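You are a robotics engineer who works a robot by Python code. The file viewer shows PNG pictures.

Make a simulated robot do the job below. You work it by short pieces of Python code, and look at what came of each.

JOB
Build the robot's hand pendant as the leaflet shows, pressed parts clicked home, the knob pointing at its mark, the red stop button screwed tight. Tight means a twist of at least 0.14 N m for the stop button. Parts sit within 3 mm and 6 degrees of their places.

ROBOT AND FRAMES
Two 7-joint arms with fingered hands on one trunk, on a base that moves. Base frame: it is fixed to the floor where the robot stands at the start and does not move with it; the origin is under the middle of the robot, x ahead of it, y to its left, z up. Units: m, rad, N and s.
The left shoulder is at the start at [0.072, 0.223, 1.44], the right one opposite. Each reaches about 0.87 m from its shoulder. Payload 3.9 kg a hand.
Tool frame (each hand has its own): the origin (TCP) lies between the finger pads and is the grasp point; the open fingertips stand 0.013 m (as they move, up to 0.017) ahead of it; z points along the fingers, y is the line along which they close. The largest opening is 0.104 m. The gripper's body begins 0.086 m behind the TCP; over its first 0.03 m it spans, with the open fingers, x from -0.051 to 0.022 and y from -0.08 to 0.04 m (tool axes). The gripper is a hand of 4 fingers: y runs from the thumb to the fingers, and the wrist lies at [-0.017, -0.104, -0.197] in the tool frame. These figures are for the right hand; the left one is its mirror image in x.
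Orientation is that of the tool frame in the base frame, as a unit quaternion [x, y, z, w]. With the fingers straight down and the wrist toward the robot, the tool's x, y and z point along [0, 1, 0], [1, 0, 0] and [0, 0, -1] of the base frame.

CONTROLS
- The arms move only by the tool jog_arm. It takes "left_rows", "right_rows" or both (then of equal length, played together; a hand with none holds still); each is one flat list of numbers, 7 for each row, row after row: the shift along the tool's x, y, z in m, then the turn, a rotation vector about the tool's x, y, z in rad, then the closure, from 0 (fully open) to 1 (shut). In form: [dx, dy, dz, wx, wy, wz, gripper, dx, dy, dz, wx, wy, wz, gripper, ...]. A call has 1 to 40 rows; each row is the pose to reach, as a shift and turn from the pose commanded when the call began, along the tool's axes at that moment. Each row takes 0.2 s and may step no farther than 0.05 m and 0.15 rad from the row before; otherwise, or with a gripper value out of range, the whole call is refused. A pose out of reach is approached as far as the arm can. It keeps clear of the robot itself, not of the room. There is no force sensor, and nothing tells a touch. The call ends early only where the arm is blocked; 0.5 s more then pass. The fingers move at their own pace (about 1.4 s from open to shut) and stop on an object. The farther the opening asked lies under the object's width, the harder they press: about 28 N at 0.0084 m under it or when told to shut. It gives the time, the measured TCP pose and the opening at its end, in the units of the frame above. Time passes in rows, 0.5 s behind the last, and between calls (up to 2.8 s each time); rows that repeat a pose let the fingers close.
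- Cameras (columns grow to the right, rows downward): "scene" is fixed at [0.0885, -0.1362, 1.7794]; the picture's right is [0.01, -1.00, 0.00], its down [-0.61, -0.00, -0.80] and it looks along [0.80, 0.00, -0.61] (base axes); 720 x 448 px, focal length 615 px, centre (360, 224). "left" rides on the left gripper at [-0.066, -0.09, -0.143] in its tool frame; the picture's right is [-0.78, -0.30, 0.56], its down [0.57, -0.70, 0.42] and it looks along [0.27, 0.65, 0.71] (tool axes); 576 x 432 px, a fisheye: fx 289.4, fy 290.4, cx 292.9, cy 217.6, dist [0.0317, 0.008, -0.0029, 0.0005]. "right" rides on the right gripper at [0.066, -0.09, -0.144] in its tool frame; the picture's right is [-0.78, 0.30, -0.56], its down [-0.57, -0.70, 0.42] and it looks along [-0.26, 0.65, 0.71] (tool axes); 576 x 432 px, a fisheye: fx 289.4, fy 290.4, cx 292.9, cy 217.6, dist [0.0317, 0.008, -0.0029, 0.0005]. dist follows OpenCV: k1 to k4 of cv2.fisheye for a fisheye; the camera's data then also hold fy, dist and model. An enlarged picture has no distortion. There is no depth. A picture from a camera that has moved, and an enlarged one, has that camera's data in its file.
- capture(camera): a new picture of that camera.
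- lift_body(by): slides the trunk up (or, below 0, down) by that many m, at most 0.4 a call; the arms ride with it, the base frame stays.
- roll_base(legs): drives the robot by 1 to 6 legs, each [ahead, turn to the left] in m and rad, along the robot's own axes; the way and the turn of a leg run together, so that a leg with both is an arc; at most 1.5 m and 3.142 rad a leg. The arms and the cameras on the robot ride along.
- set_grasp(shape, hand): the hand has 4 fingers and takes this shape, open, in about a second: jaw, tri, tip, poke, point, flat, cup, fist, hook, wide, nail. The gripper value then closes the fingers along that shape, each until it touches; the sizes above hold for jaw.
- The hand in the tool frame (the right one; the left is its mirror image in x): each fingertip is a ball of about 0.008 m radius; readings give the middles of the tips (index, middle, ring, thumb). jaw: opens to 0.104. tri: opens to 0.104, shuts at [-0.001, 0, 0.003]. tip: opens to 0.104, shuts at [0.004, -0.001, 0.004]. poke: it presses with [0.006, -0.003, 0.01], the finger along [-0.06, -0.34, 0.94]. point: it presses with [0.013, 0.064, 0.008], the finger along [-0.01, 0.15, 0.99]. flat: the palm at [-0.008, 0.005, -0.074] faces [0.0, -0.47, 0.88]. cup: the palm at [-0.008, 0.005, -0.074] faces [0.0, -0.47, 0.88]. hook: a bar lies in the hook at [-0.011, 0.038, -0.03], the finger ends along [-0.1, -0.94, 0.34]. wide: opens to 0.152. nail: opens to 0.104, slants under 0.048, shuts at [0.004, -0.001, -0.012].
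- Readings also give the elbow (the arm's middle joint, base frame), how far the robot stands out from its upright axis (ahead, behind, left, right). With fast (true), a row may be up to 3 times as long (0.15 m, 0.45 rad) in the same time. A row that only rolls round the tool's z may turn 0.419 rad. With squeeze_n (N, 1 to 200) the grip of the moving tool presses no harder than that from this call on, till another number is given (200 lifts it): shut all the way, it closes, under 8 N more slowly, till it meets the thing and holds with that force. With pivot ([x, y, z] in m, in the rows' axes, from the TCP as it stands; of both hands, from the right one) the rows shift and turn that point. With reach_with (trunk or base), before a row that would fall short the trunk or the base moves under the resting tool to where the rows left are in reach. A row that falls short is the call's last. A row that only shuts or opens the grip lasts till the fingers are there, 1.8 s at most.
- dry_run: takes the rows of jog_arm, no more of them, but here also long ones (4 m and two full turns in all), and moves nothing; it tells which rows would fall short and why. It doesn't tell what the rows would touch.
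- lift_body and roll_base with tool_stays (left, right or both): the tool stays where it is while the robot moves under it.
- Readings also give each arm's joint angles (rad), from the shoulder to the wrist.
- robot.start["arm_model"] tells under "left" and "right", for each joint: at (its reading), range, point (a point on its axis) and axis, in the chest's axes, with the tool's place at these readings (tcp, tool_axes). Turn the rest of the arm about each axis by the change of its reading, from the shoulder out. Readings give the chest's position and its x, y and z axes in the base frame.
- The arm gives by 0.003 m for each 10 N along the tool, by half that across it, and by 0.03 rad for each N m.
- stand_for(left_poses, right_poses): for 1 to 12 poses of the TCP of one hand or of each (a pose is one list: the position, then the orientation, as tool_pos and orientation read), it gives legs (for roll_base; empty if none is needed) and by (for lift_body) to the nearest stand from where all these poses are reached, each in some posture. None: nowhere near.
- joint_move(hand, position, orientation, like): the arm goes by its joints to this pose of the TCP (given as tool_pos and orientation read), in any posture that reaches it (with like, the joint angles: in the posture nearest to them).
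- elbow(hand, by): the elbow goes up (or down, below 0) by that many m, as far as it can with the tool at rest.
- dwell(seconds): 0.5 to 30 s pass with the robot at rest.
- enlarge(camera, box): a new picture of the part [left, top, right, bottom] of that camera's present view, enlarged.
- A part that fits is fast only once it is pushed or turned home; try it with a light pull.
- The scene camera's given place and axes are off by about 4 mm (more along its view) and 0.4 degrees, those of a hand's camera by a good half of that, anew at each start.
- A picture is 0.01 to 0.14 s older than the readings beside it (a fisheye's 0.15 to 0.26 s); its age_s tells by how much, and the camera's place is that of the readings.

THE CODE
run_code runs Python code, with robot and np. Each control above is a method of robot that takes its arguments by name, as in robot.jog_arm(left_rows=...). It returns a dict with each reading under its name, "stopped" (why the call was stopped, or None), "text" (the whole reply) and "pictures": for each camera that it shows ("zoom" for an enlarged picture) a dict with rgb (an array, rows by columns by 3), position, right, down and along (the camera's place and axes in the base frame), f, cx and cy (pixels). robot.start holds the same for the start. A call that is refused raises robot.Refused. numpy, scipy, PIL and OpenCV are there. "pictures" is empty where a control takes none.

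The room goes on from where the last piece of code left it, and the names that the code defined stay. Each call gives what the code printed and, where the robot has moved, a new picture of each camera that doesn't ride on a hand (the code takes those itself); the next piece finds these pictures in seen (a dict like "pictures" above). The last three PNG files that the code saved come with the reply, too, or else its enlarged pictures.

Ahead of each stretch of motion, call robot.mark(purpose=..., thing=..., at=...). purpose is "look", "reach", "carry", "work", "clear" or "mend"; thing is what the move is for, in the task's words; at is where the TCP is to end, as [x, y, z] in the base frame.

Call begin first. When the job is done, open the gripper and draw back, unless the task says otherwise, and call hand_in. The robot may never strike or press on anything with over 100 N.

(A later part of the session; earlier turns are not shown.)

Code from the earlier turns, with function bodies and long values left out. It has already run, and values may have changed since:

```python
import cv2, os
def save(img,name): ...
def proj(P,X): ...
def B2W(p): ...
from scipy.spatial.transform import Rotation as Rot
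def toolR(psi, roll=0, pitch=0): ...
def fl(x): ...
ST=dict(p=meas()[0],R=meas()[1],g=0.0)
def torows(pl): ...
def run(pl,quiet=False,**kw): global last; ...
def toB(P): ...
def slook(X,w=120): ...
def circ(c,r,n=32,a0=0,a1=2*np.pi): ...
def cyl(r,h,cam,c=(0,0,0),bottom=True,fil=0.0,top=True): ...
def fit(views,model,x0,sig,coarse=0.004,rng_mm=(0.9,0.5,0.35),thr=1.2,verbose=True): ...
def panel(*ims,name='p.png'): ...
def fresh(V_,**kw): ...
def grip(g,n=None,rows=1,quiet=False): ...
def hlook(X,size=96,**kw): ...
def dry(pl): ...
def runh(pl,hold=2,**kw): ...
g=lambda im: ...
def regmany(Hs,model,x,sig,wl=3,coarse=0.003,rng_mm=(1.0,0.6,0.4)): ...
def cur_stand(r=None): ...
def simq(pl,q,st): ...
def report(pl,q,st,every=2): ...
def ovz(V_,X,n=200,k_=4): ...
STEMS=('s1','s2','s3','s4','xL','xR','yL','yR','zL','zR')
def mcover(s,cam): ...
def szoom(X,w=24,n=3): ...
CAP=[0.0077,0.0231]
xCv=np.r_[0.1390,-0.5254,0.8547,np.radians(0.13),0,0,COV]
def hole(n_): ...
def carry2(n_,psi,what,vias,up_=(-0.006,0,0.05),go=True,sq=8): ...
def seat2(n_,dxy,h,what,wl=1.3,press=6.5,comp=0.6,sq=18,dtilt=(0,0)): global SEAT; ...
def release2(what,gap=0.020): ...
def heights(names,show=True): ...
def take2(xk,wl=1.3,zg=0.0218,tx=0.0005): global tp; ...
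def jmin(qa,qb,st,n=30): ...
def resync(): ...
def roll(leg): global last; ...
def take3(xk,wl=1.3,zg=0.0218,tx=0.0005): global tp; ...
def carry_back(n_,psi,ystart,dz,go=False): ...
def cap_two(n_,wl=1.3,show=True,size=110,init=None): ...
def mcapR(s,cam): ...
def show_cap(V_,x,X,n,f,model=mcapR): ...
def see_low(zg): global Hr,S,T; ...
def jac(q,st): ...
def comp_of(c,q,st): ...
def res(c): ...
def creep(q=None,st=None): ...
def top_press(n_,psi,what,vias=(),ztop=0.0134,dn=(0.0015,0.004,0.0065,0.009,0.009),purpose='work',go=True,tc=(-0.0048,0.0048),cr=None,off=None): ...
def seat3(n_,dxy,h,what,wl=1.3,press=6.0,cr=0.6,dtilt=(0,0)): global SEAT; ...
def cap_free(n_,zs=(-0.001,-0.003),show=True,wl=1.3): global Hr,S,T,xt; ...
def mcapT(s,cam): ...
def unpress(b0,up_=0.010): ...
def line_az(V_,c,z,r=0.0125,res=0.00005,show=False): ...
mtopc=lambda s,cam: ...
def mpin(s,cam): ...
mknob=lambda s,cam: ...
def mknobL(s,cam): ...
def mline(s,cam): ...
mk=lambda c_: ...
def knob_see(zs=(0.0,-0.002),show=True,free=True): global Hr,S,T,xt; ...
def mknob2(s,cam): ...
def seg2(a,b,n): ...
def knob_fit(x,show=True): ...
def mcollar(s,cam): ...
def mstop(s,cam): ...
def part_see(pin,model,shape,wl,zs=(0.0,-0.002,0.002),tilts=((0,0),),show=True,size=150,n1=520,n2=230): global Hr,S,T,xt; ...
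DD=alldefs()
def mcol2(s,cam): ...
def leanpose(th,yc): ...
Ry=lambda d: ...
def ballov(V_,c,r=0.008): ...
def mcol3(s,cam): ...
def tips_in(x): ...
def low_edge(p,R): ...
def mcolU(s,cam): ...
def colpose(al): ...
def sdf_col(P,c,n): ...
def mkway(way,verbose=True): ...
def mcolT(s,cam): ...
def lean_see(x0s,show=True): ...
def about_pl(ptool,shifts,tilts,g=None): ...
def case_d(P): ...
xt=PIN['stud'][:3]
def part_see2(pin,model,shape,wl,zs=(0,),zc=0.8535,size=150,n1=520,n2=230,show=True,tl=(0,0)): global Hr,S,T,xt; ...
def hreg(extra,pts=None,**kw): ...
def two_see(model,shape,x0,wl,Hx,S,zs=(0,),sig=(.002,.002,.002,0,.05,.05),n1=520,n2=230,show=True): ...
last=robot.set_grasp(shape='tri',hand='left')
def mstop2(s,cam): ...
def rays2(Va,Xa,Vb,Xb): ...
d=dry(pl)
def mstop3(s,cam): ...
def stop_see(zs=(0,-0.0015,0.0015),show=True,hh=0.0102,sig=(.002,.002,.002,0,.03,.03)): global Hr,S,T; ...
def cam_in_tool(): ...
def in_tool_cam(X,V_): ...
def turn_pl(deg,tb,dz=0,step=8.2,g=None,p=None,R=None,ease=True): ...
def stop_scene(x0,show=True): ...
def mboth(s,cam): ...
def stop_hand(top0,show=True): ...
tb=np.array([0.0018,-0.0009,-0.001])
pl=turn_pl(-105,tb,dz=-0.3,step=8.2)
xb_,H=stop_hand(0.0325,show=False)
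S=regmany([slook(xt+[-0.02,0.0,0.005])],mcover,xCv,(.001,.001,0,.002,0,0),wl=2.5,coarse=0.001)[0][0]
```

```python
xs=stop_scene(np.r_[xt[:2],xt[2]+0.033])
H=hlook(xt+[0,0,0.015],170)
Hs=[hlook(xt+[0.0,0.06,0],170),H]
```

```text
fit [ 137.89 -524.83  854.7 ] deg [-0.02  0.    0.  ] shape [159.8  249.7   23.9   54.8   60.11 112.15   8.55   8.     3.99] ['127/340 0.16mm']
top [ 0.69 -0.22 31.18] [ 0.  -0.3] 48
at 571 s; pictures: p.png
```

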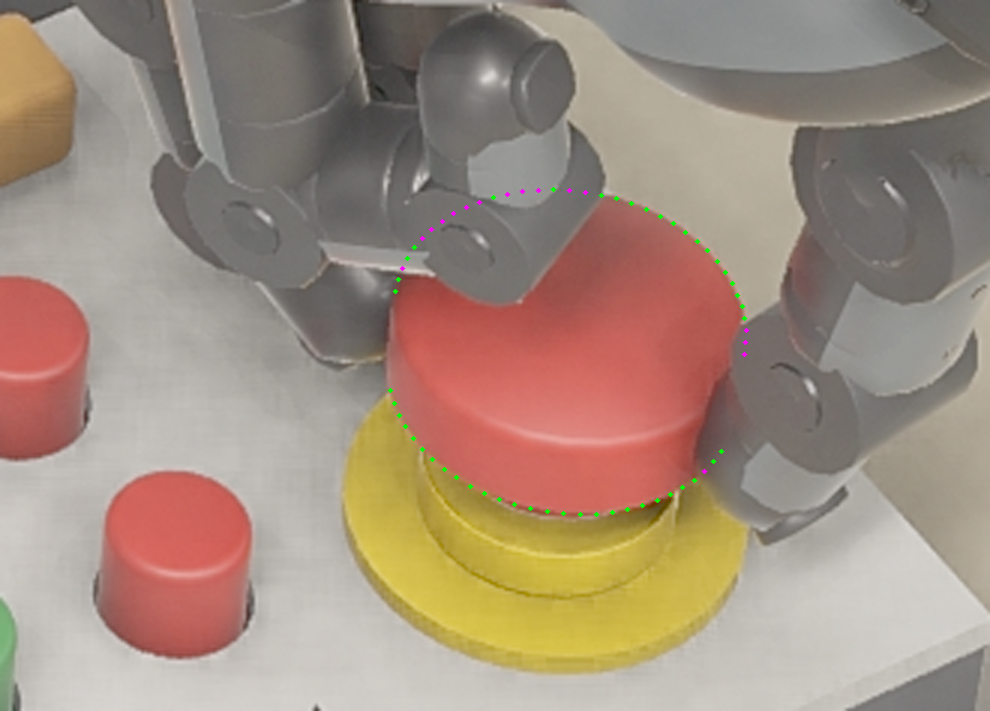

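```python
CA=np.array([0.1832,-0.6147]); tb0=np.array([0.0008,-0.0008,0])
def at_axis(psi,z,tb=tb0,g=0.56,c=None):
    R=toolR(psi); return (np.r_[CA if c is None else c,z]-R@tb,R,g)
def back_pl(ps0,ps1,z0,z1,zup,g=0.56,step=8.4):
    n=int(np.ceil(abs(ps1-ps0)/step))+1; w=np.ones(n); w[0]=w[-1]=0.5; u=np.cumsum(w)/w.sum()
    c0=(ST['p']+ST['R']@tb0)[:2]; out=[]; Rt=toolR(ps0).T@ST['R']; rv=Rot.from_matrix(Rt).as_rotvec()
    for i,a in enumerate(u):
        k_=min(1,(i+1)/4); z=np.interp(i,[-1,2,n-5,n-1],[z0,zup,zup,z1]); R=toolR(ps0+(ps1-ps0)*a)@Rot.from_rotvec(rv*(1-k_)).as_matrix()
        out.append((np.r_[c0+(CA-c0)*k_,z]-R@tb0,R,g))
    return out
pl=back_pl(-250,8,0.8852,0.8856,0.889)
Q=report(pl,np.array(last['left_joint angles']),cur_stand(),0); d=dry(pl); print(d); assert d.startswith('every')
robot.mark(purpose='clear',thing='red stop button (let go to take a new hold)',at=fl(B2W(ST['p']+[0,0,0.004])))
run([(ST['p']+[0,0,0.0008],ST['R'],1.0)],quiet=True); grip(0.56,quiet=True)
robot.mark(purpose='reach',thing='red stop button (new hold)',at=fl(B2W(pl[-1][0])))
runh(pl,hold=2); print(last["left joints allow a turn about the tool's z of"])
xb_,H=stop_hand(0.0315)
```

```text
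rows 32 min leaf 0.072 wall 0.183 margin 0.45 maxerr 0.0000 maxdq 0.34 end [-0.33  0.06 -0.96  1.56 -0.88 -1.16  1.43]
left hand would fall short: row 23, 24, 25, 26, 27, 28, 29, 30, 31, 32 (row 23: the arm would meet the robot's body; short by 0.0 m and 1.518 rad; another posture of the arm reaches the last pose; with reach_with the robot looks for a place from which the rows are in reach)
Traceback (most recent call last):
  File "code369", line 12, in <module>
    Q=report(pl,np.array(last['left_joint angles']),cur_stand(),0); d=dry(pl); print(d); assert d.startswith('every')
                                                                                                ~~~~~~~~~~~~^^^^^^^^^
AssertionError
at 571 s; pictures: scene
```

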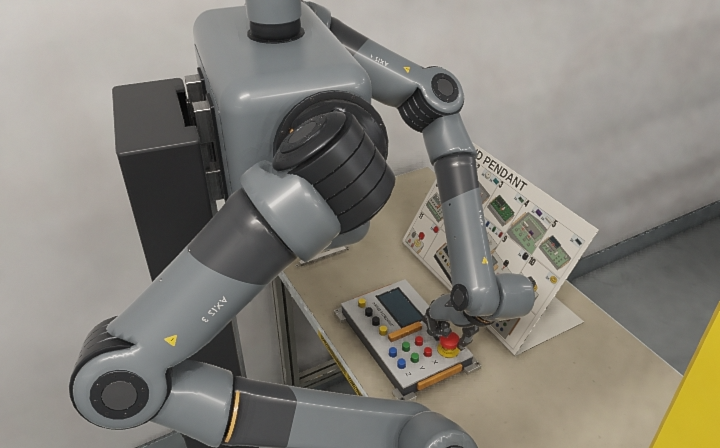

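```python
def back_pl(ps0,ps1,z0,z1,zup,g=0.56,step=8.2,pa=8,pc=-115,pw=60):
    n=int(np.ceil(abs(ps1-ps0)/step))+1; w=np.ones(n); w[0]=w[-1]=0.5; u=np.cumsum(w)/w.sum()
    c0=(ST['p']+ST['R']@tb0)[:2]; out=[]; Rt=toolR(ps0).T@ST['R']; rv=Rot.from_matrix(Rt).as_rotvec()
    for i,a in enumerate(u):
        k_=min(1,(i+1)/4); z=np.interp(i,[-1,2,n-5,n-1],[z0,zup,zup,z1]); ps=ps0+(ps1-ps0)*a; b=0.5+0.5*np.cos(np.pi*np.clip((ps-pc)/pw,-1,1))
        R=toolR(ps,0,pa*b)@Rot.from_rotvec(rv*(1-k_)).as_matrix()
        out.append((np.r_[c0+(CA-c0)*k_,z+0.0003*pa*b]-R@tb0,R,g))
    return out
for pa in (3,5,8,12,-6):
    pl=back_pl(-250,8,0.8852,0.8856,0.889,pa=pa); print(pa,dry(pl)[:200]); Q=report(pl,np.array(last['left_joint angles']),cur_stand(),0); print('   min|q6|',np.abs(Q[:,5]).min().round(2))
```

```text
3 left hand would fall short: row 23, 24, 25, 26 (row 23: the arm would meet the robot's body; short by 0.0 m and 0.489 rad; another posture of the arm reaches the last pose; with reach_with the robot l
rows 33 min leaf 0.073 wall 0.184 margin 0.45 maxerr 0.0000 maxdq 0.30 end [-0.29  0.09 -0.99  1.57 -0.85 -1.19  1.46]
   min|q6| 0.4
5 left hand would fall short: row 23, 24, 25, 26, 27, 28, 29, 30, 31, 32, 33 (row 23: the arm would meet the robot's body; short by 0.0 m and 1.623 rad; another posture of the arm reaches the last pose;
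rows 33 min leaf 0.073 wall 0.184 margin 0.45 maxerr 0.0000 maxdq 0.28 end [-0.27  0.11 -1.01  1.57 -0.82 -1.21  1.48]
   min|q6| 0.44
8 left hand would fall short: row 23, 24, 25, 26, 27, 28, 29, 30, 31, 32, 33 (row 23: the arm would meet the robot's body; short by 0.0 m and 1.623 rad; another posture of the arm reaches the last pose;
rows 33 min leaf 0.074 wall 0.184 margin 0.45 maxerr 0.0000 maxdq 0.28 end [-0.24  0.14 -1.04  1.58 -0.79 -1.23  1.5 ]
   min|q6| 0.49
12 left hand would fall short: row 23, 24, 25, 26, 27, 28, 29, 30, 31, 32, 33 (row 23: the arm would meet the robot's body; short by 0.0 m and 1.623 rad; another posture of the arm reaches the last pose;
rows 33 min leaf 0.074 wall 0.185 margin 0.45 maxerr 0.0000 maxdq 0.29 end [-0.19  0.17 -1.08  1.58 -0.75 -1.26  1.54]
   min|q6| 0.55
-6 left hand would fall short: row 23, 24, 25, 26, 27, 28, 29, 30, 31, 32, 33 (row 23: the arm would meet the robot's body; short by 0.0 m and 1.606 rad; another posture of the arm reaches the last pose;
rows 33 min leaf 0.070 wall 0.179 margin 0.38 maxerr 0.0000 maxdq 0.48 end [-0.4  -0.02 -0.89  1.55 -0.96 -1.09  1.37]
   min|q6| 0.2
at 571 s; pictures: scene
```

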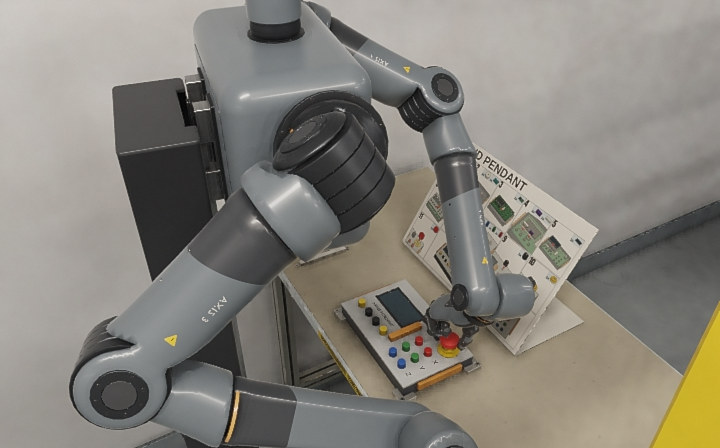

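```python
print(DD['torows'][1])
torows0=torows
def torows(pl):
    A=np.array(torows0(pl),float).reshape(-1,7); prev=np.zeros(3)
    for a in A:
        rv=a[3:6].copy(); n=np.linalg.norm(rv)
        if n>1.0:
            alt=rv*(1-2*np.pi/n)
            if np.linalg.norm(alt-prev)<np.linalg.norm(rv-prev): a[3:6]=alt
        prev=a[3:6].copy()
    return [float(v) for v in A.ravel()]
for pa in (0,4):
    pl=back_pl(-250,8,0.8852,0.8856,0.889,pa=pa); print(pa,dry(pl)[:200]); A=np.array(torows(pl)).reshape(-1,7); print(np.linalg.norm(np.diff(A[:,3:6],axis=0),axis=1).max())
```

```text
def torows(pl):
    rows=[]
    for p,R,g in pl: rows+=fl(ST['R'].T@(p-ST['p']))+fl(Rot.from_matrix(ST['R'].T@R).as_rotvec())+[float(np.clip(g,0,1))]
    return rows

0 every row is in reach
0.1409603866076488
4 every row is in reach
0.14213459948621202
at 571 s; pictures: scene
```

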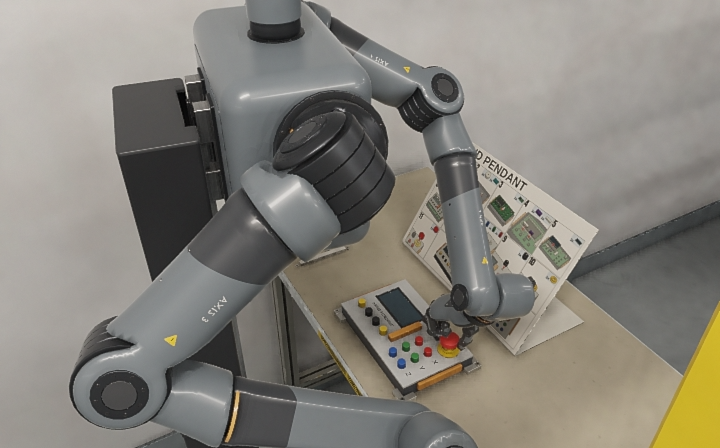

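```python
robot.mark(purpose='clear',thing='red stop button (let go to take a new hold)',at=fl(B2W(ST['p']+[0,0,0.004])))
grip(0.55,quiet=True)
pl=back_pl(-250,8,0.8845,0.8856,0.8895,pa=3,g=0.55); d=dry(pl); assert d.startswith('every'),d
robot.mark(purpose='reach',thing='red stop button (new hold)',at=fl(B2W(pl[-1][0])))
runh(pl,hold=2); print(last["left joints allow a turn about the tool's z of"])
xb_,H=stop_hand(0.0315)
```

```text
t 579.4 stop None | meas [ 184.6 -616.8  884.9] [8.2 0.  0. ] | cmd [ 184.1 -615.4  885.6] [8. 0. 0.] | gap 0.0467 | elbow [-0.086 -0.321  1.149] chest z 1.4363 
  q [-0.206, 0.152, -1.068, 1.574, -0.764, -1.251, 1.531] tips [[-10.3, 31.4, 3.8], [11.1, 30.9, 4.5], [29.1, -6.9, -53.2], [0.2, -32.7, 3.1]]
[2.269, -0.524]
[(108, [183.7, -617.9, 854.9], np.float64(31.78)), (108, [183.7, -617.9, 854.9], np.float64(31.78)), (108, [183.7, -617.9, 854.9], np.float64(31.79))]
 top in tool [-1.19 -0.61 -2.48]
at 579 s; pictures: scene, p.png
```

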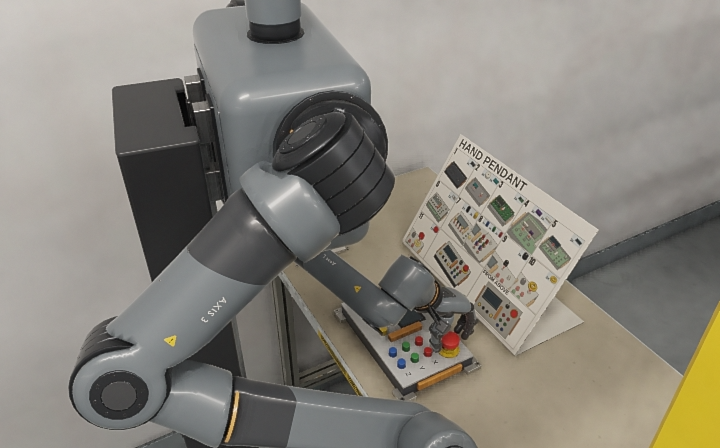

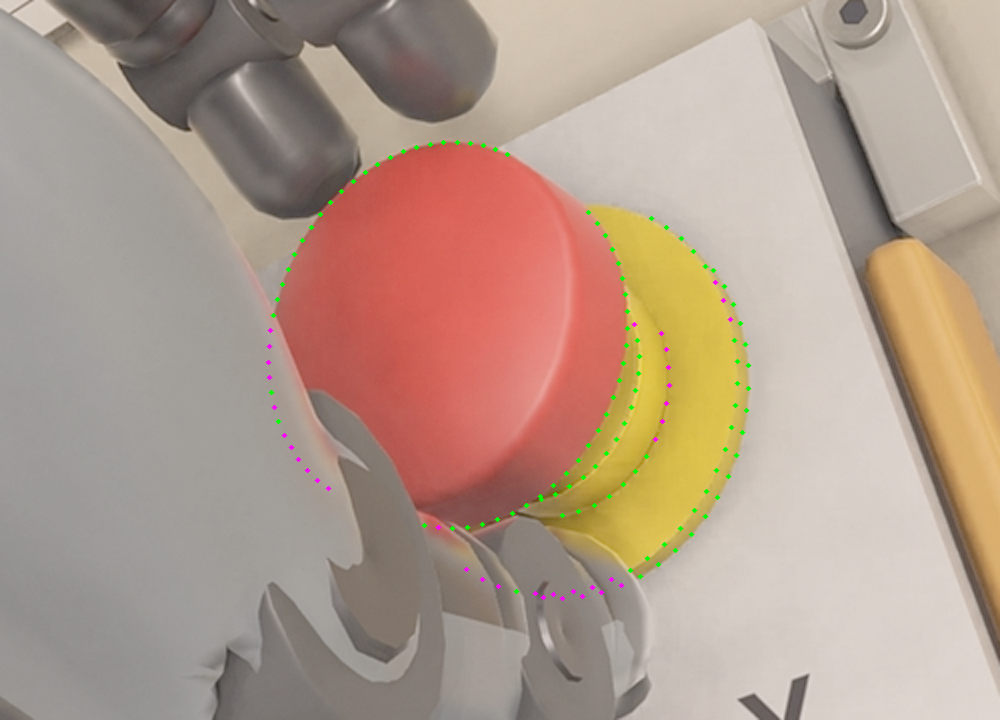

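```python
tb1=np.array([0.0014,-0.0008,0])
def cen(ps): return np.array([np.interp(-ps,[-8,60,150,250],[183.4,183.2,183.2,183.3]),np.interp(-ps,[-8,60,150,250],[-616.3,-615.0,-614.4,-614.3])])/1000
def stroke_pl(ps0,ps1,z0,z1,step=8.2,g=1.0):
    n=int(np.ceil(abs(ps1-ps0)/step))+1; w=np.ones(n); w[0]=w[-1]=0.5; u=np.cumsum(w)/w.sum()
    return [at_axis(ps0+(ps1-ps0)*a,z0+(z1-z0)*a,tb1,g,cen(ps0+(ps1-ps0)*a)) for a in u]
run([at_axis(8,0.8864,tb1,0.6,cen(8))],quiet=True)
grip(1.0,12)
pl=stroke_pl(8,-252,0.8862,0.8840); d=dry(pl); assert d.startswith('every'),d
report(pl,np.array(last['left_joint angles']),cur_stand(),0)
robot.mark(purpose='work',thing='red stop button (screw on)',at=fl(B2W(pl[-1][0])))
runh(pl,hold=2)
xb_,H=stop_hand(0.030,show=False); xs=stop_scene(np.r_[xt[:2],xt[2]+0.0305])
```

```text
t 581.4 stop None | meas [ 184.8 -619.9  885.8] [ 8.1 -0.2  0.2] | cmd [ 184.4 -617.6  886.4] [8. 0. 0.] | gap 0.0304 | elbow [-0.084 -0.32   1.148] chest z 1.4363 
  q [-0.206, 0.148, -1.068, 1.573, -0.764, -1.253, 1.529] tips [[-9.4, 21.9, 3.6], [10.8, 22.9, 4.7], [29.9, -7.3, -58.0], [0.1, -24.4, 2.7]]
rows 33 min leaf 0.083 wall 0.183 margin 0.03 maxerr 0.0597 maxdq 0.30 end [ 1.5  -0.21 -2.54  0.99 -0.79  1.15  0.04]
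t 588.6 stop None | meas [ 186.5 -614.1  883.9] [107.9  -0.4  -0. ] | cmd [ 184.4 -613.1  884. ] [108.   0.   0.] | gap 0.0296 | elbow [ 0.21  -0.472  1.322] chest z 1.4356 
  q [1.26, -0.035, -2.124, 0.944, -1.346, 1.388, 0.15] tips [[-8.8, 20.4, 2.6], [11.4, 21.3, 4.3], [30.4, -4.8, -64.4], [0.1, -24.4, 2.7]]
[(81, [185.4, -615.1, 854.9], np.float64(31.69)), (81, [185.4, -615.1, 854.9], np.float64(31.69)), (68, [185.6, -615.3, 855.5], np.float64(28.28))]
 top in tool [ 0.48 -1.2  -2.75]
fit [ 137.93 -524.88  854.7 ] deg [-0.06  0.    0.  ] shape [159.8  249.7   23.9   54.8   60.11 112.15   8.55   8.     3.99] ['133/340 0.16mm']
top [ 0.12  0.31 31.02] [ 0.4 -0.1] 49
at 589 s; pictures: scene, p.png
```

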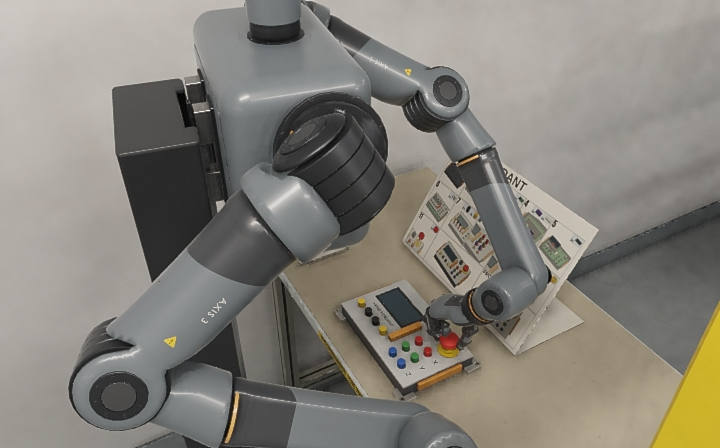

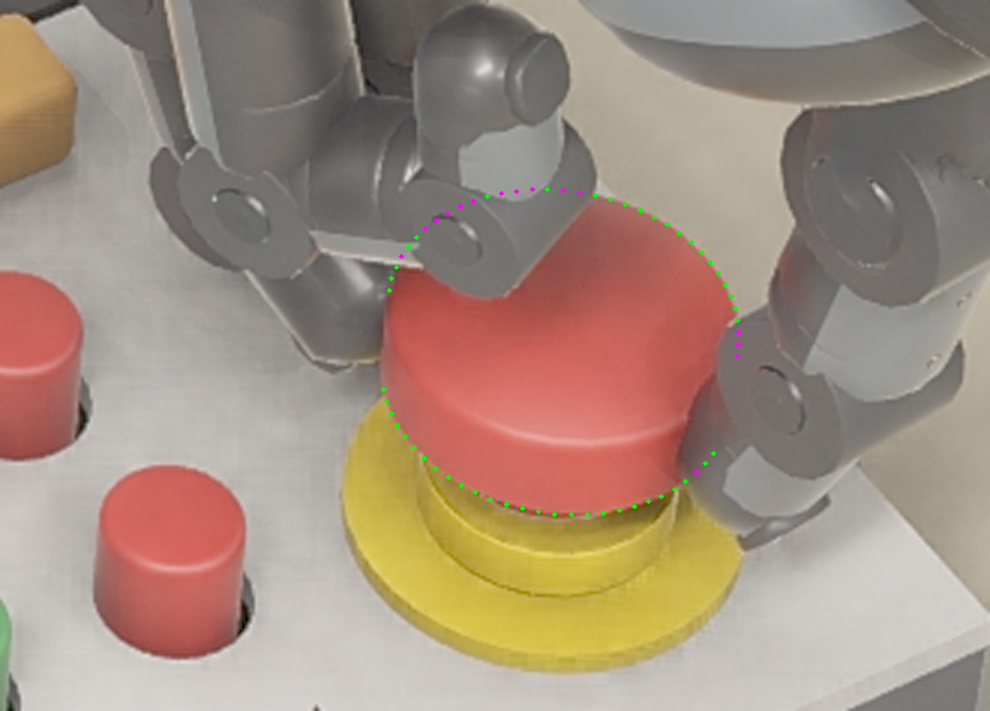

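```python
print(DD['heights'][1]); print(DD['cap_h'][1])
F=robot.capture(camera='left')['pictures']['left']; save(g(cv2.resize(F['rgb'],None,fx=2,fy=2,interpolation=cv2.INTER_CUBIC)),'a.png')
save(g(szoom([0.14,-0.56,0.86],110,3)),'b.png')
```

```text
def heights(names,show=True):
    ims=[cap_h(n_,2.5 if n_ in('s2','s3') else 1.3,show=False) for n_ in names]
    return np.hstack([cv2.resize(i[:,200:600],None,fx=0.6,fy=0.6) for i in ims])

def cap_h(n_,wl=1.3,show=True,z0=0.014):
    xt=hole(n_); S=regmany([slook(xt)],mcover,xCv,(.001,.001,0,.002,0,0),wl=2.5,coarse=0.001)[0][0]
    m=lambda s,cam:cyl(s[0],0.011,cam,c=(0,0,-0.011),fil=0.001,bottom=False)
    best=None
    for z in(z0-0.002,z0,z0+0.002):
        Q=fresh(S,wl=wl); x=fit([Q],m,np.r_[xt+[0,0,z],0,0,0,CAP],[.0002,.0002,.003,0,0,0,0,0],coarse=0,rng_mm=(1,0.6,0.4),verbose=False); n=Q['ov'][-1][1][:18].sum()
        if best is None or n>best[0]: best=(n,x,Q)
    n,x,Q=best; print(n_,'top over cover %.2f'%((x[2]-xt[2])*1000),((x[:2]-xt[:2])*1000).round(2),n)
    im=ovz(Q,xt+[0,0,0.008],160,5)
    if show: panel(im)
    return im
at 589 s; pictures: a.png, b.png
```

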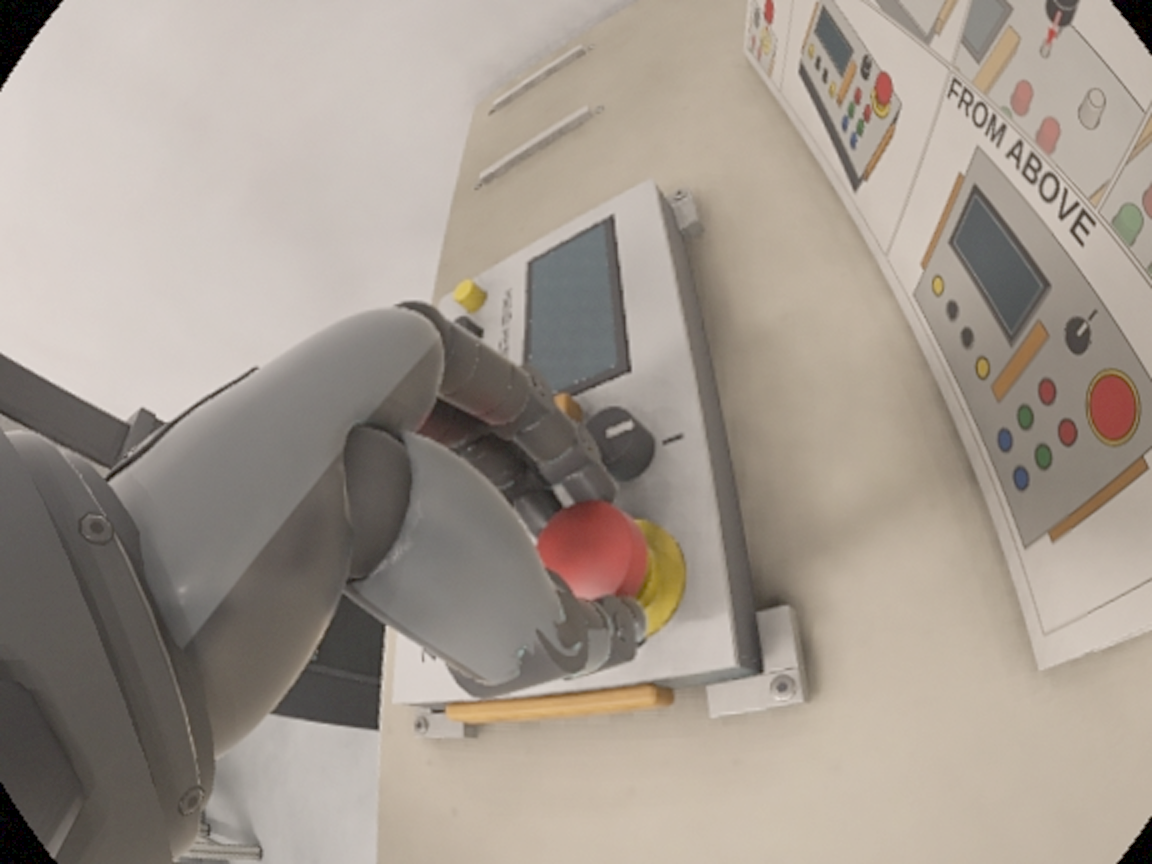

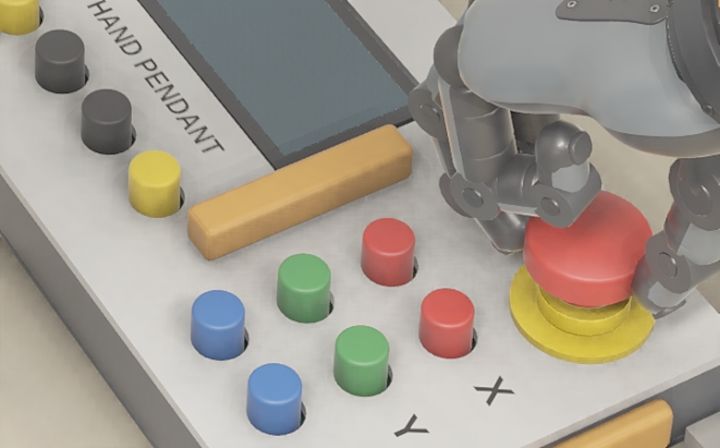

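```python
PTS=[(np.array([0.165,-0.47,0.8547]),130),(np.array([0.205,-0.635,0.8547]),150),(np.array([0.205,-0.53,0.8547]),130),(np.array([0.075,-0.645,0.8547]),100)]
Hr,T=hreg([hlook(xt+[0,0,0.015],170),hlook(hole('s1')+[0,0,0.008],50)],pts=PTS)
S=regmany([slook(xt+[-0.02,0.0,0.005])],mcover,xCv,(.001,.001,0,.002,0,0),wl=2.5,coarse=0.001)[0][0]
x=two_see(mstop3,[0.019,0.0103],np.r_[xt+[0.0003,0.0007,0.0305],0,0,0],0.8,Hr[0],S,zs=(0,-0.001,0.001),n1=460,n2=240,sig=(.002,.002,.002,0,.01,.01))
def mcolF(s,cam):
    az=np.arctan2(cam[1],cam[0]); return [circ([0,0,0.003],0.0219,30,az-1.6,az+1.6),circ([0,0,0.0002],0.0219,22,az-1.2,az+1.2),circ([0,0,0.003],0.0139,14,az-1.0,az+1.0),circ([0,0,0.010],0.0139,14,az-0.9,az+0.9)]
xc_=two_see(mcolF,[],np.r_[xt,0,0,0],0.8,Hr[0],S,zs=(0,),sig=(.002,.002,.002,0,.01,.01),show=False)
m=lambda s,cam:cyl(s[0],0.011,cam,c=(0,0,-0.011),fil=0.001,bottom=False)
for n_ in ['s1','s2','s3','s4']+[a for a in STEMS if a[0] in 'xyz']:
    h_=hole(n_); Sx=regmany([slook(h_)],mcover,xCv,(.001,.001,0,.002,0,0),wl=2.5,coarse=0.001)[0][0]; z_={'s1':13.97,'s2':13.75,'s3':13.44,'s4':13.14}.get(n_,12.9)/1000
    Q=fresh(Sx,wl=2.5 if n_ in('s2','s3') else 1.3); xx=fit([Q],m,np.r_[h_+[0,0,z_],0,0,0,CAP],[.002,.002,0,0,0,0,0,0],coarse=0.002,rng_mm=(1,0.6,0.4),verbose=False); print(n_,((xx[:2]-h_[:2])*1000).round(2),int(Q['ov'][-1][1].sum()))
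print(CAP)
```

```text
fit [ 141.42 -525.55  854.4 ] deg [-0.24 -0.39  0.07] shape [159.8  249.7   23.9   54.8   60.11 112.15   8.55   8.     3.99] ['91/340 0.11mm', '30/340 0.11mm', '47/340 0.09mm', '16/340 0.14mm', '64/340 0.19mm', '31/340 0.08mm']
fit [ 137.93 -524.89  854.7 ] deg [-0.07  0.    0.  ] shape [159.8  249.7   23.9   54.8   60.11 112.15   8.55   8.     3.99] ['137/340 0.16mm']
  foot [-0.59 -0.33 32.1 ] tilt [-0.1 -0.5] [34, 47]
  foot [-0.6  -0.33 32.1 ] tilt [-0.1 -0.5] [34, 47]
  foot [-1.71  1.03 29.84] tilt [0.1 0.6] [35, 18]
  foot [-0.53 -0.43  0.81] tilt [ 0.5 -0. ] [51, 63]
fit [ 137.84 -525.2   854.7 ] deg [-0.14  0.    0.  ] shape [159.8  249.7   23.9   54.8   60.11 112.15   8.55   8.     3.99] ['128/340 0.15mm']
s1 [-1.02  0.61] 34
fit [ 137.88 -525.18  854.7 ] deg [-0.1  0.   0. ] shape [159.8  249.7   23.9   54.8   60.11 112.15   8.55   8.     3.99] ['152/340 0.16mm']
s2 [-0.91  0.5 ] 34
fit [ 137.94 -525.07  854.7 ] deg [-0.06  0.    0.  ] shape [159.8  249.7   23.9   54.8   60.11 112.15   8.55   8.     3.99] ['177/340 0.16mm']
s3 [-0.83  0.5 ] 33
fit [ 137.93 -524.94  854.7 ] deg [-0.05  0.    0.  ] shape [159.8  249.7   23.9   54.8   60.11 112.15   8.55   8.     3.99] ['168/340 0.16mm']
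s4 [-0.7   0.46] 34
fit [ 137.92 -524.84  854.7 ] deg [-0.06  0.    0.  ] shape [159.8  249.7   23.9   54.8   60.11 112.15   8.55   8.     3.99] ['174/340 0.16mm']
xL [-0.53  0.33] 34
fit [ 137.95 -524.84  854.7 ] deg [-0.08  0.    0.  ] shape [159.8  249.7   23.9   54.8   60.11 112.15   8.55   8.     3.99] ['150/340 0.15mm']
xR [-0.54  0.2 ] 34
fit [ 137.94 -524.85  854.7 ] deg [-0.09  0.    0.  ] shape [159.8  249.7   23.9   54.8   60.11 112.15   8.55   8.     3.99] ['171/340 0.15mm']
yL [-0.61  0.39] 34
fit [ 137.96 -524.84  854.7 ] deg [-0.08  0.    0.  ] shape [159.8  249.7   23.9   54.8   60.11 112.15   8.55   8.     3.99] ['148/340 0.15mm']
yR [-0.65  0.3 ] 34
fit [ 137.94 -524.83  854.7 ] deg [-0.08  0.    0.  ] shape [159.8  249.7   23.9   54.8   60.11 112.15   8.55   8.     3.99] ['146/340 0.15mm']
zL [-0.61  0.49] 34
fit [ 137.94 -524.85  854.7 ] deg [-0.06  0.    0.  ] shape [159.8  249.7   23.9   54.8   60.11 112.15   8.55   8.     3.99] ['126/340 0.16mm']
zR [-0.66  0.48] 34
[0.0077, 0.0231]
at 589 s; pictures: p.png
```

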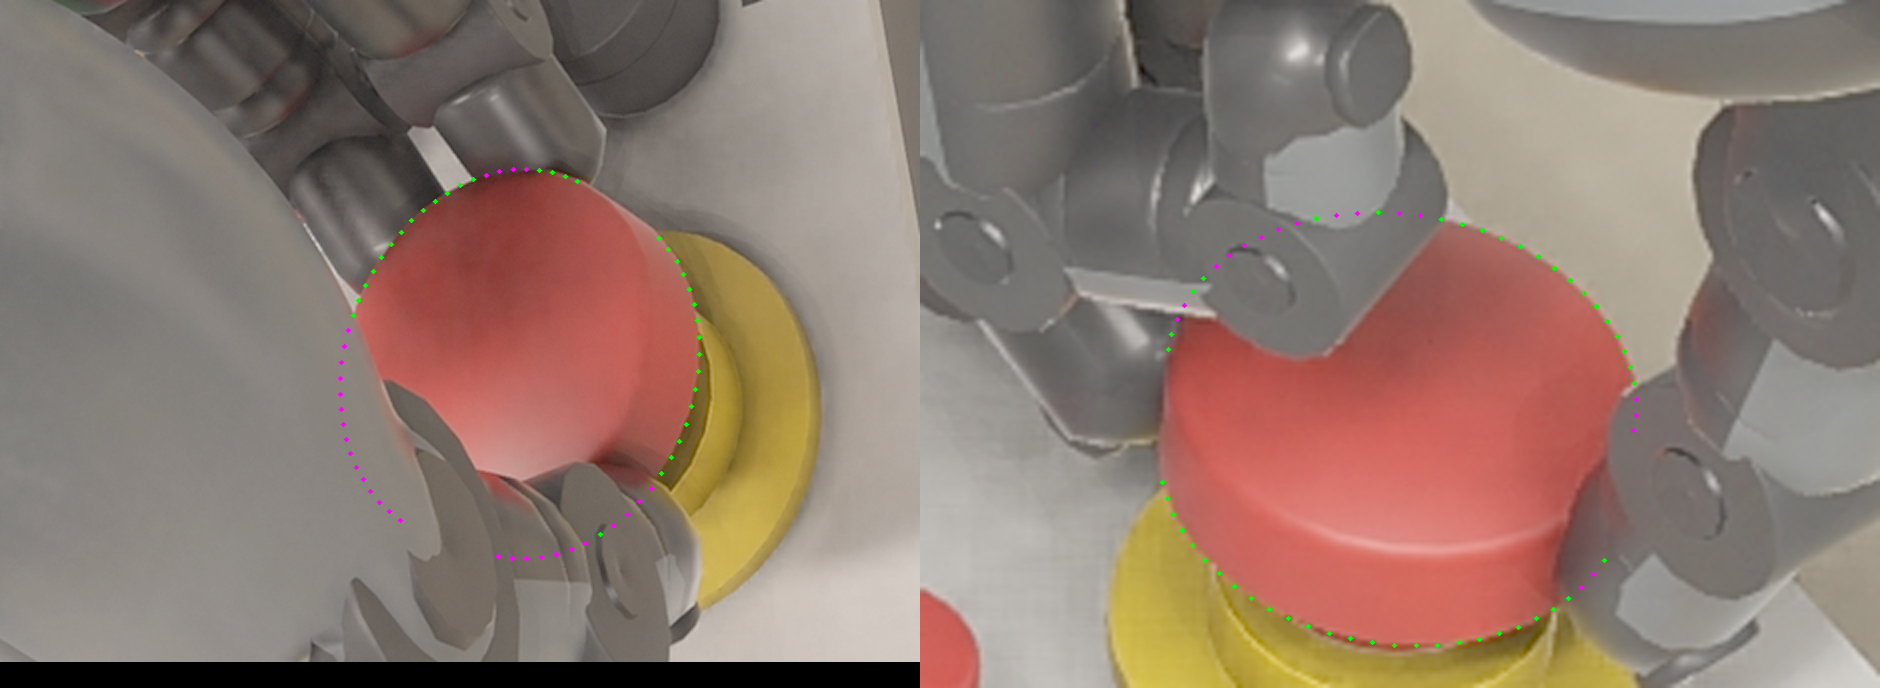

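```python
F=robot.capture(camera='right')['pictures']['right']; FB=toB(F); print(FB['position'],FB['along']); u=proj(FB,xt+[0,0,0.015]); print(u)
save(g(cv2.resize(F['rgb'],None,fx=2,fy=2,interpolation=cv2.INTER_CUBIC)),'a.png')
save(g(szoom(xt+[-0.004,-0.007,0.012],18,6)),'b.png')
```

```text
[-0.0965 -0.9083  1.0772] [-0.5289 -0.631  -0.5675]
[-264.3521 -254.4529]
at 589 s; pictures: a.png, b.png
```

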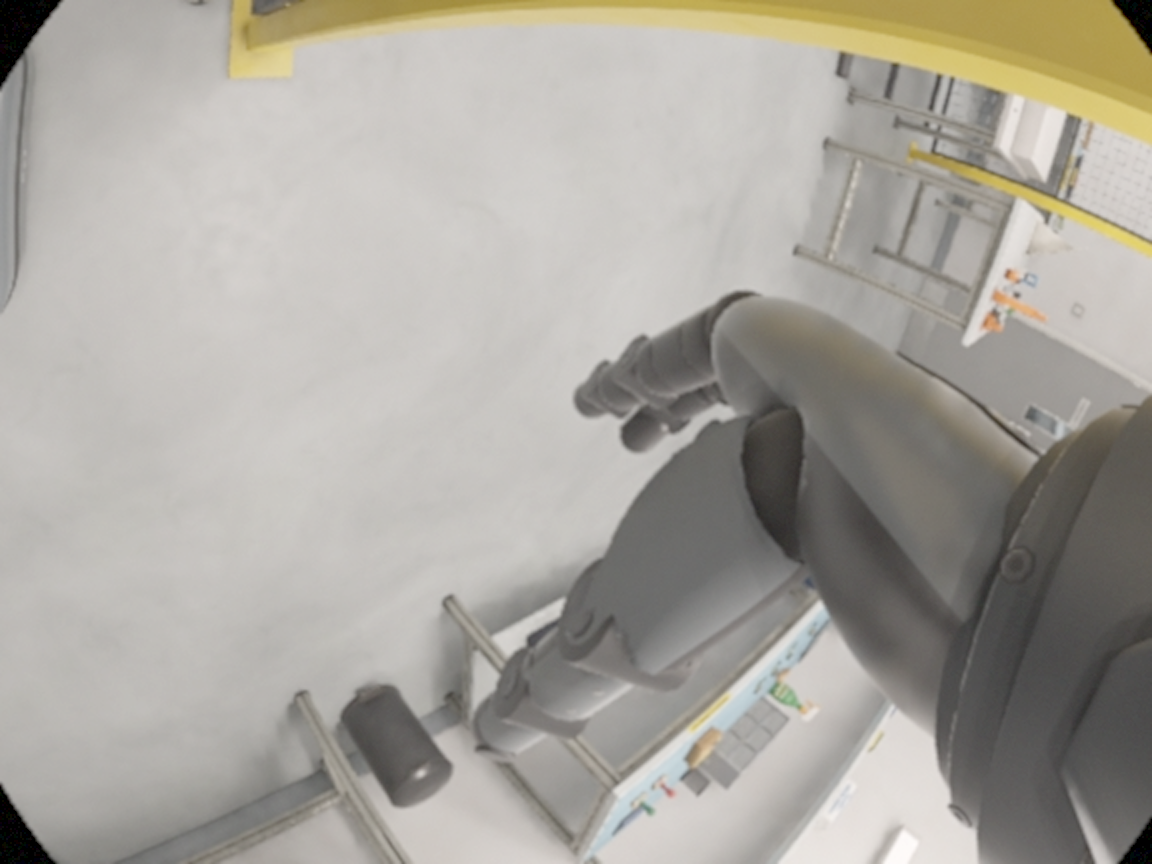

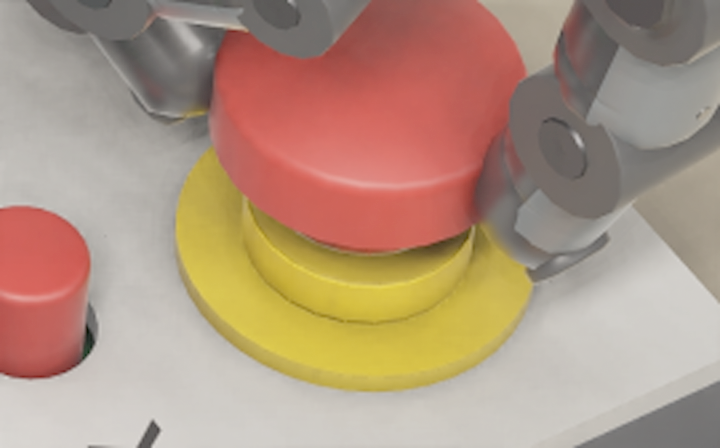

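```python
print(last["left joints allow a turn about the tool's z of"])
q0=np.array(last['left_joint angles'])
def ik_near(pl,q,st):
    return simq(pl,q,st)
for ps1 in (8,-20):
  for pa in (0,3,-4):
    pl=back_pl(-252,ps1,0.8840,0.8850,0.889,pa=pa,g=0.55); print(ps1,pa,dry(pl)[:200]); Q=report(pl,q0,cur_stand(),4 if (pa==0 and ps1==8) else 0); print('   min|q6|',np.abs(Q[:,5]).min().round(2))
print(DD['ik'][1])
```

```text
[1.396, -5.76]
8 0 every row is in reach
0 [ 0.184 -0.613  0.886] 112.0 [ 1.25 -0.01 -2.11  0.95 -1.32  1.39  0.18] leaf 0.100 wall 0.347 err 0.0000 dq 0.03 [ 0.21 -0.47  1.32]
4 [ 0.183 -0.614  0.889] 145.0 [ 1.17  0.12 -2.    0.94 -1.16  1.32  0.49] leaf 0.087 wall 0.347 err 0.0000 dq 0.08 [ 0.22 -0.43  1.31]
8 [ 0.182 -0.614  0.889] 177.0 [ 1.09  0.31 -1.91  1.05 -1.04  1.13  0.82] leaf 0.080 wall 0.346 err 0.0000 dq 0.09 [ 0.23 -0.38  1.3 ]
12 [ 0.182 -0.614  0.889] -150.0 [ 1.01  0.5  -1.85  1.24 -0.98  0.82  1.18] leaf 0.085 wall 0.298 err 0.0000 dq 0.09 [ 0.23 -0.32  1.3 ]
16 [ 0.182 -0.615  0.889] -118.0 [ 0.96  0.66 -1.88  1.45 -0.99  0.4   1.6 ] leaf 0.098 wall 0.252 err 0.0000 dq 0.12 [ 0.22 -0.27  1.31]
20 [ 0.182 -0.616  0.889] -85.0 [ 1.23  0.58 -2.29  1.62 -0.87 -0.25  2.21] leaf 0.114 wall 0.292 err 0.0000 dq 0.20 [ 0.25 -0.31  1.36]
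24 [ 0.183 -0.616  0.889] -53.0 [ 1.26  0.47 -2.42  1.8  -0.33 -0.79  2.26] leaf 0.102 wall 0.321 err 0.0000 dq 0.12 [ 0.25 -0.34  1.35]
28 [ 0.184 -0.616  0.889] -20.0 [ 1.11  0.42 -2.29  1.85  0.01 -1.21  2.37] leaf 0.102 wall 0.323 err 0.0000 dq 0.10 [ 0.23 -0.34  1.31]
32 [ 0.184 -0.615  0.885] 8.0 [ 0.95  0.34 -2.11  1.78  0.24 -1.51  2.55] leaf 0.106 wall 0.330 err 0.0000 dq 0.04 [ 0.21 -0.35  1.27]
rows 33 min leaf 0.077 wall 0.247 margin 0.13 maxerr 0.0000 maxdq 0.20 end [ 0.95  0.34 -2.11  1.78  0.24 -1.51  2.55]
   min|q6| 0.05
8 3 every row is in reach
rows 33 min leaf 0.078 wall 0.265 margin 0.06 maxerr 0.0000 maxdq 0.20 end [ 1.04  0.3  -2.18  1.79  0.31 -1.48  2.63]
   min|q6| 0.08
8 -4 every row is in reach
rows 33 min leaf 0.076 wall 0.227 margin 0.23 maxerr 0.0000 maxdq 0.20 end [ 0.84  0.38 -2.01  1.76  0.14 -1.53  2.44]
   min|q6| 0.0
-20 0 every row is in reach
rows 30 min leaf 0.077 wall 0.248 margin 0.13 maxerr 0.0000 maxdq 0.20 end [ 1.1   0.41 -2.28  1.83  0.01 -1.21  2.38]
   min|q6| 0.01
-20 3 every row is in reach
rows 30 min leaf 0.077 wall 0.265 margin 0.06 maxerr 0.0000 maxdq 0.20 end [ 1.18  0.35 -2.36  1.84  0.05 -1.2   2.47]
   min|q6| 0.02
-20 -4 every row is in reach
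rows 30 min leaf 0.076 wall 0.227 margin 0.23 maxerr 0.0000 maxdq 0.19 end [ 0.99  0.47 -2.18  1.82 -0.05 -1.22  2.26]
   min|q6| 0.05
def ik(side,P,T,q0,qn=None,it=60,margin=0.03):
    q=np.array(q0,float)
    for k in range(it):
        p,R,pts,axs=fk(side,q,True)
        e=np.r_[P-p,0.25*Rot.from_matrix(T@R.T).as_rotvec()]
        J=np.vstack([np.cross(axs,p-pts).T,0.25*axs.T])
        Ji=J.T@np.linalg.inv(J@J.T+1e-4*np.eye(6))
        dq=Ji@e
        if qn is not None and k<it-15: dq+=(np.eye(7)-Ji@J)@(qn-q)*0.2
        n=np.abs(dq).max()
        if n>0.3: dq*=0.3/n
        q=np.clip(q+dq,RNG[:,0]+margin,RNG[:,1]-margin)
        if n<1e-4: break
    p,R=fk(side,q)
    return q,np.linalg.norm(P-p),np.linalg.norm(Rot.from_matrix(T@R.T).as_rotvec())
at 589 s; pictures: scene
```

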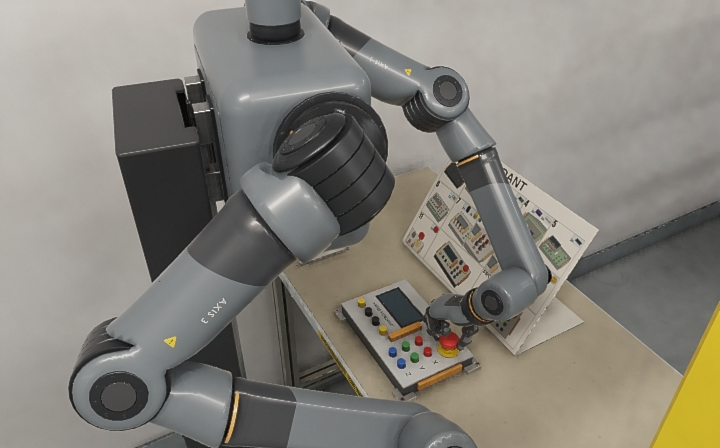

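```python
def cen(ps): return np.array([np.interp(-ps,[-20,60,150,250,310],[183.3,183.2,183.2,183.7,183.7]),np.interp(-ps,[-20,60,150,250,310],[-615.6,-615.0,-614.4,-614.3,-614.8])])/1000
def stroke_pl(ps0,ps1,z0,z1,step=8.4,g=1.0,tbx=None,dc=(0,0)):
    n=int(np.ceil(abs(ps1-ps0)/step))+1; w=np.ones(n); w[0]=w[-1]=0.5; u=np.cumsum(w)/w.sum()
    return [at_axis(ps0+(ps1-ps0)*a,z0+(z1-z0)*a,tb1 if tbx is None else tbx,g,cen(ps0+(ps1-ps0)*a)+np.array(dc)/1000*max(0,1-a*2)) for a in u]
A_=stroke_pl(-252,-305,0.8840,0.8838); B_=stroke_pl(-305,20,0.888,0.888); C_=stroke_pl(20,-305,0.885,0.884)
print(len(A_),len(B_),len(C_))
Q=report(A_+B_+C_,q0,cur_stand(),6)
print(dry(A_)); print(dry(A_[1::3]+B_[2::3]+[B_[-1]]+C_[2::3]))
```

```text
8 40 40
0 [ 0.185 -0.613  0.884] 104.0 [ 1.27 -0.04 -2.13  0.97 -1.37  1.38  0.12] leaf 0.107 wall 0.347 err 0.0000 dq 0.03 [ 0.21 -0.48  1.33]
6 [ 0.185 -0.615  0.884] 59.0 [ 1.43 -0.14 -2.26  1.21 -1.66  1.27 -0.16] leaf 0.110 wall 0.349 err 0.0000 dq 0.05 [ 0.2  -0.52  1.36]
12 [ 0.185 -0.614  0.888] 93.0 [ 1.32 -0.06 -2.16  1.03 -1.43  1.37  0.04] leaf 0.125 wall 0.348 err 0.0000 dq 0.06 [ 0.21 -0.49  1.34]
18 [ 0.184 -0.613  0.888] 142.0 [ 1.18  0.11 -2.01  0.93 -1.16  1.33  0.46] leaf 0.086 wall 0.347 err 0.0000 dq 0.08 [ 0.22 -0.43  1.31]
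24 [ 0.182 -0.613  0.888] -168.0 [ 1.05  0.4  -1.88  1.13 -1.    1.    0.99] leaf 0.077 wall 0.330 err 0.0000 dq 0.09 [ 0.23 -0.35  1.3 ]
30 [ 0.182 -0.615  0.888] -118.0 [ 0.96  0.66 -1.88  1.45 -0.99  0.39  1.61] leaf 0.098 wall 0.252 err 0.0000 dq 0.12 [ 0.22 -0.27  1.31]
36 [ 0.182 -0.616  0.888] -68.0 [ 1.29  0.49 -2.42  1.73 -0.53 -0.58  2.23] leaf 0.106 wall 0.317 err 0.0000 dq 0.14 [ 0.25 -0.33  1.36]
42 [ 0.184 -0.617  0.888] -18.0 [ 1.09  0.41 -2.26  1.84  0.03 -1.25  2.38] leaf 0.103 wall 0.323 err 0.0000 dq 0.10 [ 0.23 -0.34  1.31]
48 [ 0.184 -0.617  0.885] 16.0 [ 0.91  0.32 -2.05  1.75  0.29 -1.58  2.6 ] leaf 0.106 wall 0.334 err 0.0000 dq 0.04 [ 0.2  -0.35  1.26]
54 [ 0.183 -0.617  0.885] -34.0 [ 1.17  0.43 -2.35  1.82 -0.12 -1.04  2.31] leaf 0.099 wall 0.323 err 0.0000 dq 0.10 [ 0.24 -0.34  1.33]
60 [ 0.182 -0.616  0.885] -84.0 [ 1.25  0.54 -2.33  1.61 -0.88 -0.28  2.28] leaf 0.112 wall 0.302 err 0.0000 dq 0.19 [ 0.25 -0.32  1.36]
66 [ 0.182 -0.614  0.885] -134.0 [ 0.86  0.59 -1.69  1.32 -1.15  0.72  1.43] leaf 0.093 wall 0.261 err 0.0000 dq 0.12 [ 0.2  -0.28  1.28]
72 [ 0.183 -0.613  0.884] 176.0 [ 1.    0.31 -1.78  1.01 -1.2   1.21  0.83] leaf 0.078 wall 0.346 err 0.0000 dq 0.09 [ 0.22 -0.37  1.28]
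78 [ 0.184 -0.613  0.884] 126.0 [ 1.14  0.06 -1.94  0.91 -1.39  1.44  0.31] leaf 0.089 wall 0.347 err 0.0000 dq 0.08 [ 0.21 -0.45  1.3 ]
84 [ 0.185 -0.614  0.884] 76.0 [ 1.3  -0.06 -2.12  1.11 -1.67  1.4  -0.08] leaf 0.116 wall 0.348 err 0.0000 dq 0.05 [ 0.21 -0.49  1.33]
87 [ 0.185 -0.615  0.884] 55.0 [ 1.37 -0.09 -2.19  1.24 -1.81  1.33 -0.19] leaf 0.109 wall 0.348 err 0.0000 dq 0.03 [ 0.21 -0.5   1.35]
rows 88 min leaf 0.074 wall 0.235 margin 0.13 maxerr 0.0000 maxdq 0.29 end [ 1.37 -0.09 -2.19  1.24 -1.81  1.33 -0.19]
every row is in reach
every row is in reach
at 589 s; pictures: scene
```

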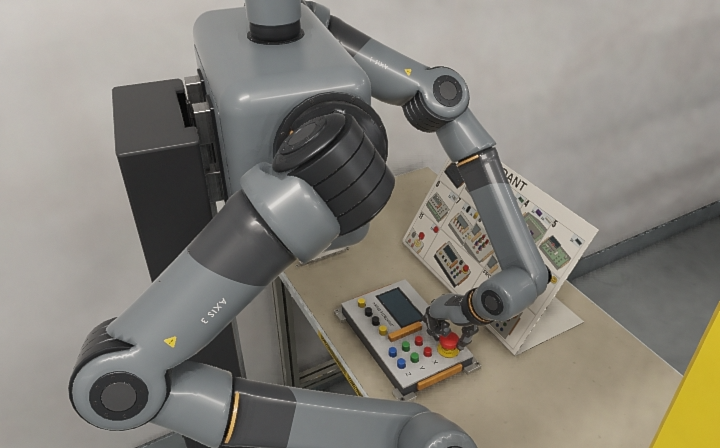

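```python
robot.mark(purpose='work',thing='red stop button (screw on)',at=fl(B2W(A_[-1][0])))
run(A_)
robot.mark(purpose='clear',thing='red stop button (let go to take a new hold)',at=fl(B2W(ST['p']+[0,0,0.004])))
grip(0.55,quiet=True)
def back2(ps0,ps1,z0,z1,zup,g=0.55):
    pl=stroke_pl(ps0,ps1,0,0,g=g); n=len(pl)
    return [(np.r_[a[:2],np.interp(i,[-1,2,n-5,n-1],[z0,zup,zup,z1])],b,c) for i,(a,b,c) in enumerate(pl)]
pl=back2(-305,20,0.8838,0.8852,0.8885); d=dry(pl); assert d.startswith('every'),d
robot.mark(purpose='reach',thing='red stop button (new hold)',at=fl(B2W(pl[-1][0])))
run(pl); print(last["left joints allow a turn about the tool's z of"])
xb_,H=stop_hand(0.031,show=False); xs=stop_scene(np.r_[xt[:2],xt[2]+0.031])
```

```text
t 590.6 stop None | meas [ 185.3 -617.5  884.1] [55.2 -0.4 -0.1] | cmd [ 185.3 -614.9  883.8] [55.  0.  0.] | gap 0.0298 | elbow [ 0.211 -0.47   1.322] chest z 1.4378 
  q [1.246, -0.014, -2.049, 1.239, -1.998, 1.454, -0.23] tips [[-9.8, 21.0, 4.5], [11.0, 21.9, 4.0], [31.0, -4.5, -63.6], [0.1, -24.4, 2.7]]
Traceback (most recent call last):
  File "code379", line 8, in <module>
    pl=back2(-305,20,0.8838,0.8852,0.8885); d=dry(pl); assert d.startswith('every'),d
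                                                              ~~~~~~~~~~~~^^^^^^^^^
AssertionError: left hand would fall short: row 32, 33, 34, 35, 36, 37 (row 32: joint 5, 7 at its end (1 is at the shoulder); short by 0.001 m and 0.14 rad; another posture of the arm reaches the last pose; with reach_with the robot looks for a place from which the rows are in reach)
at 592 s; pictures: scene
```

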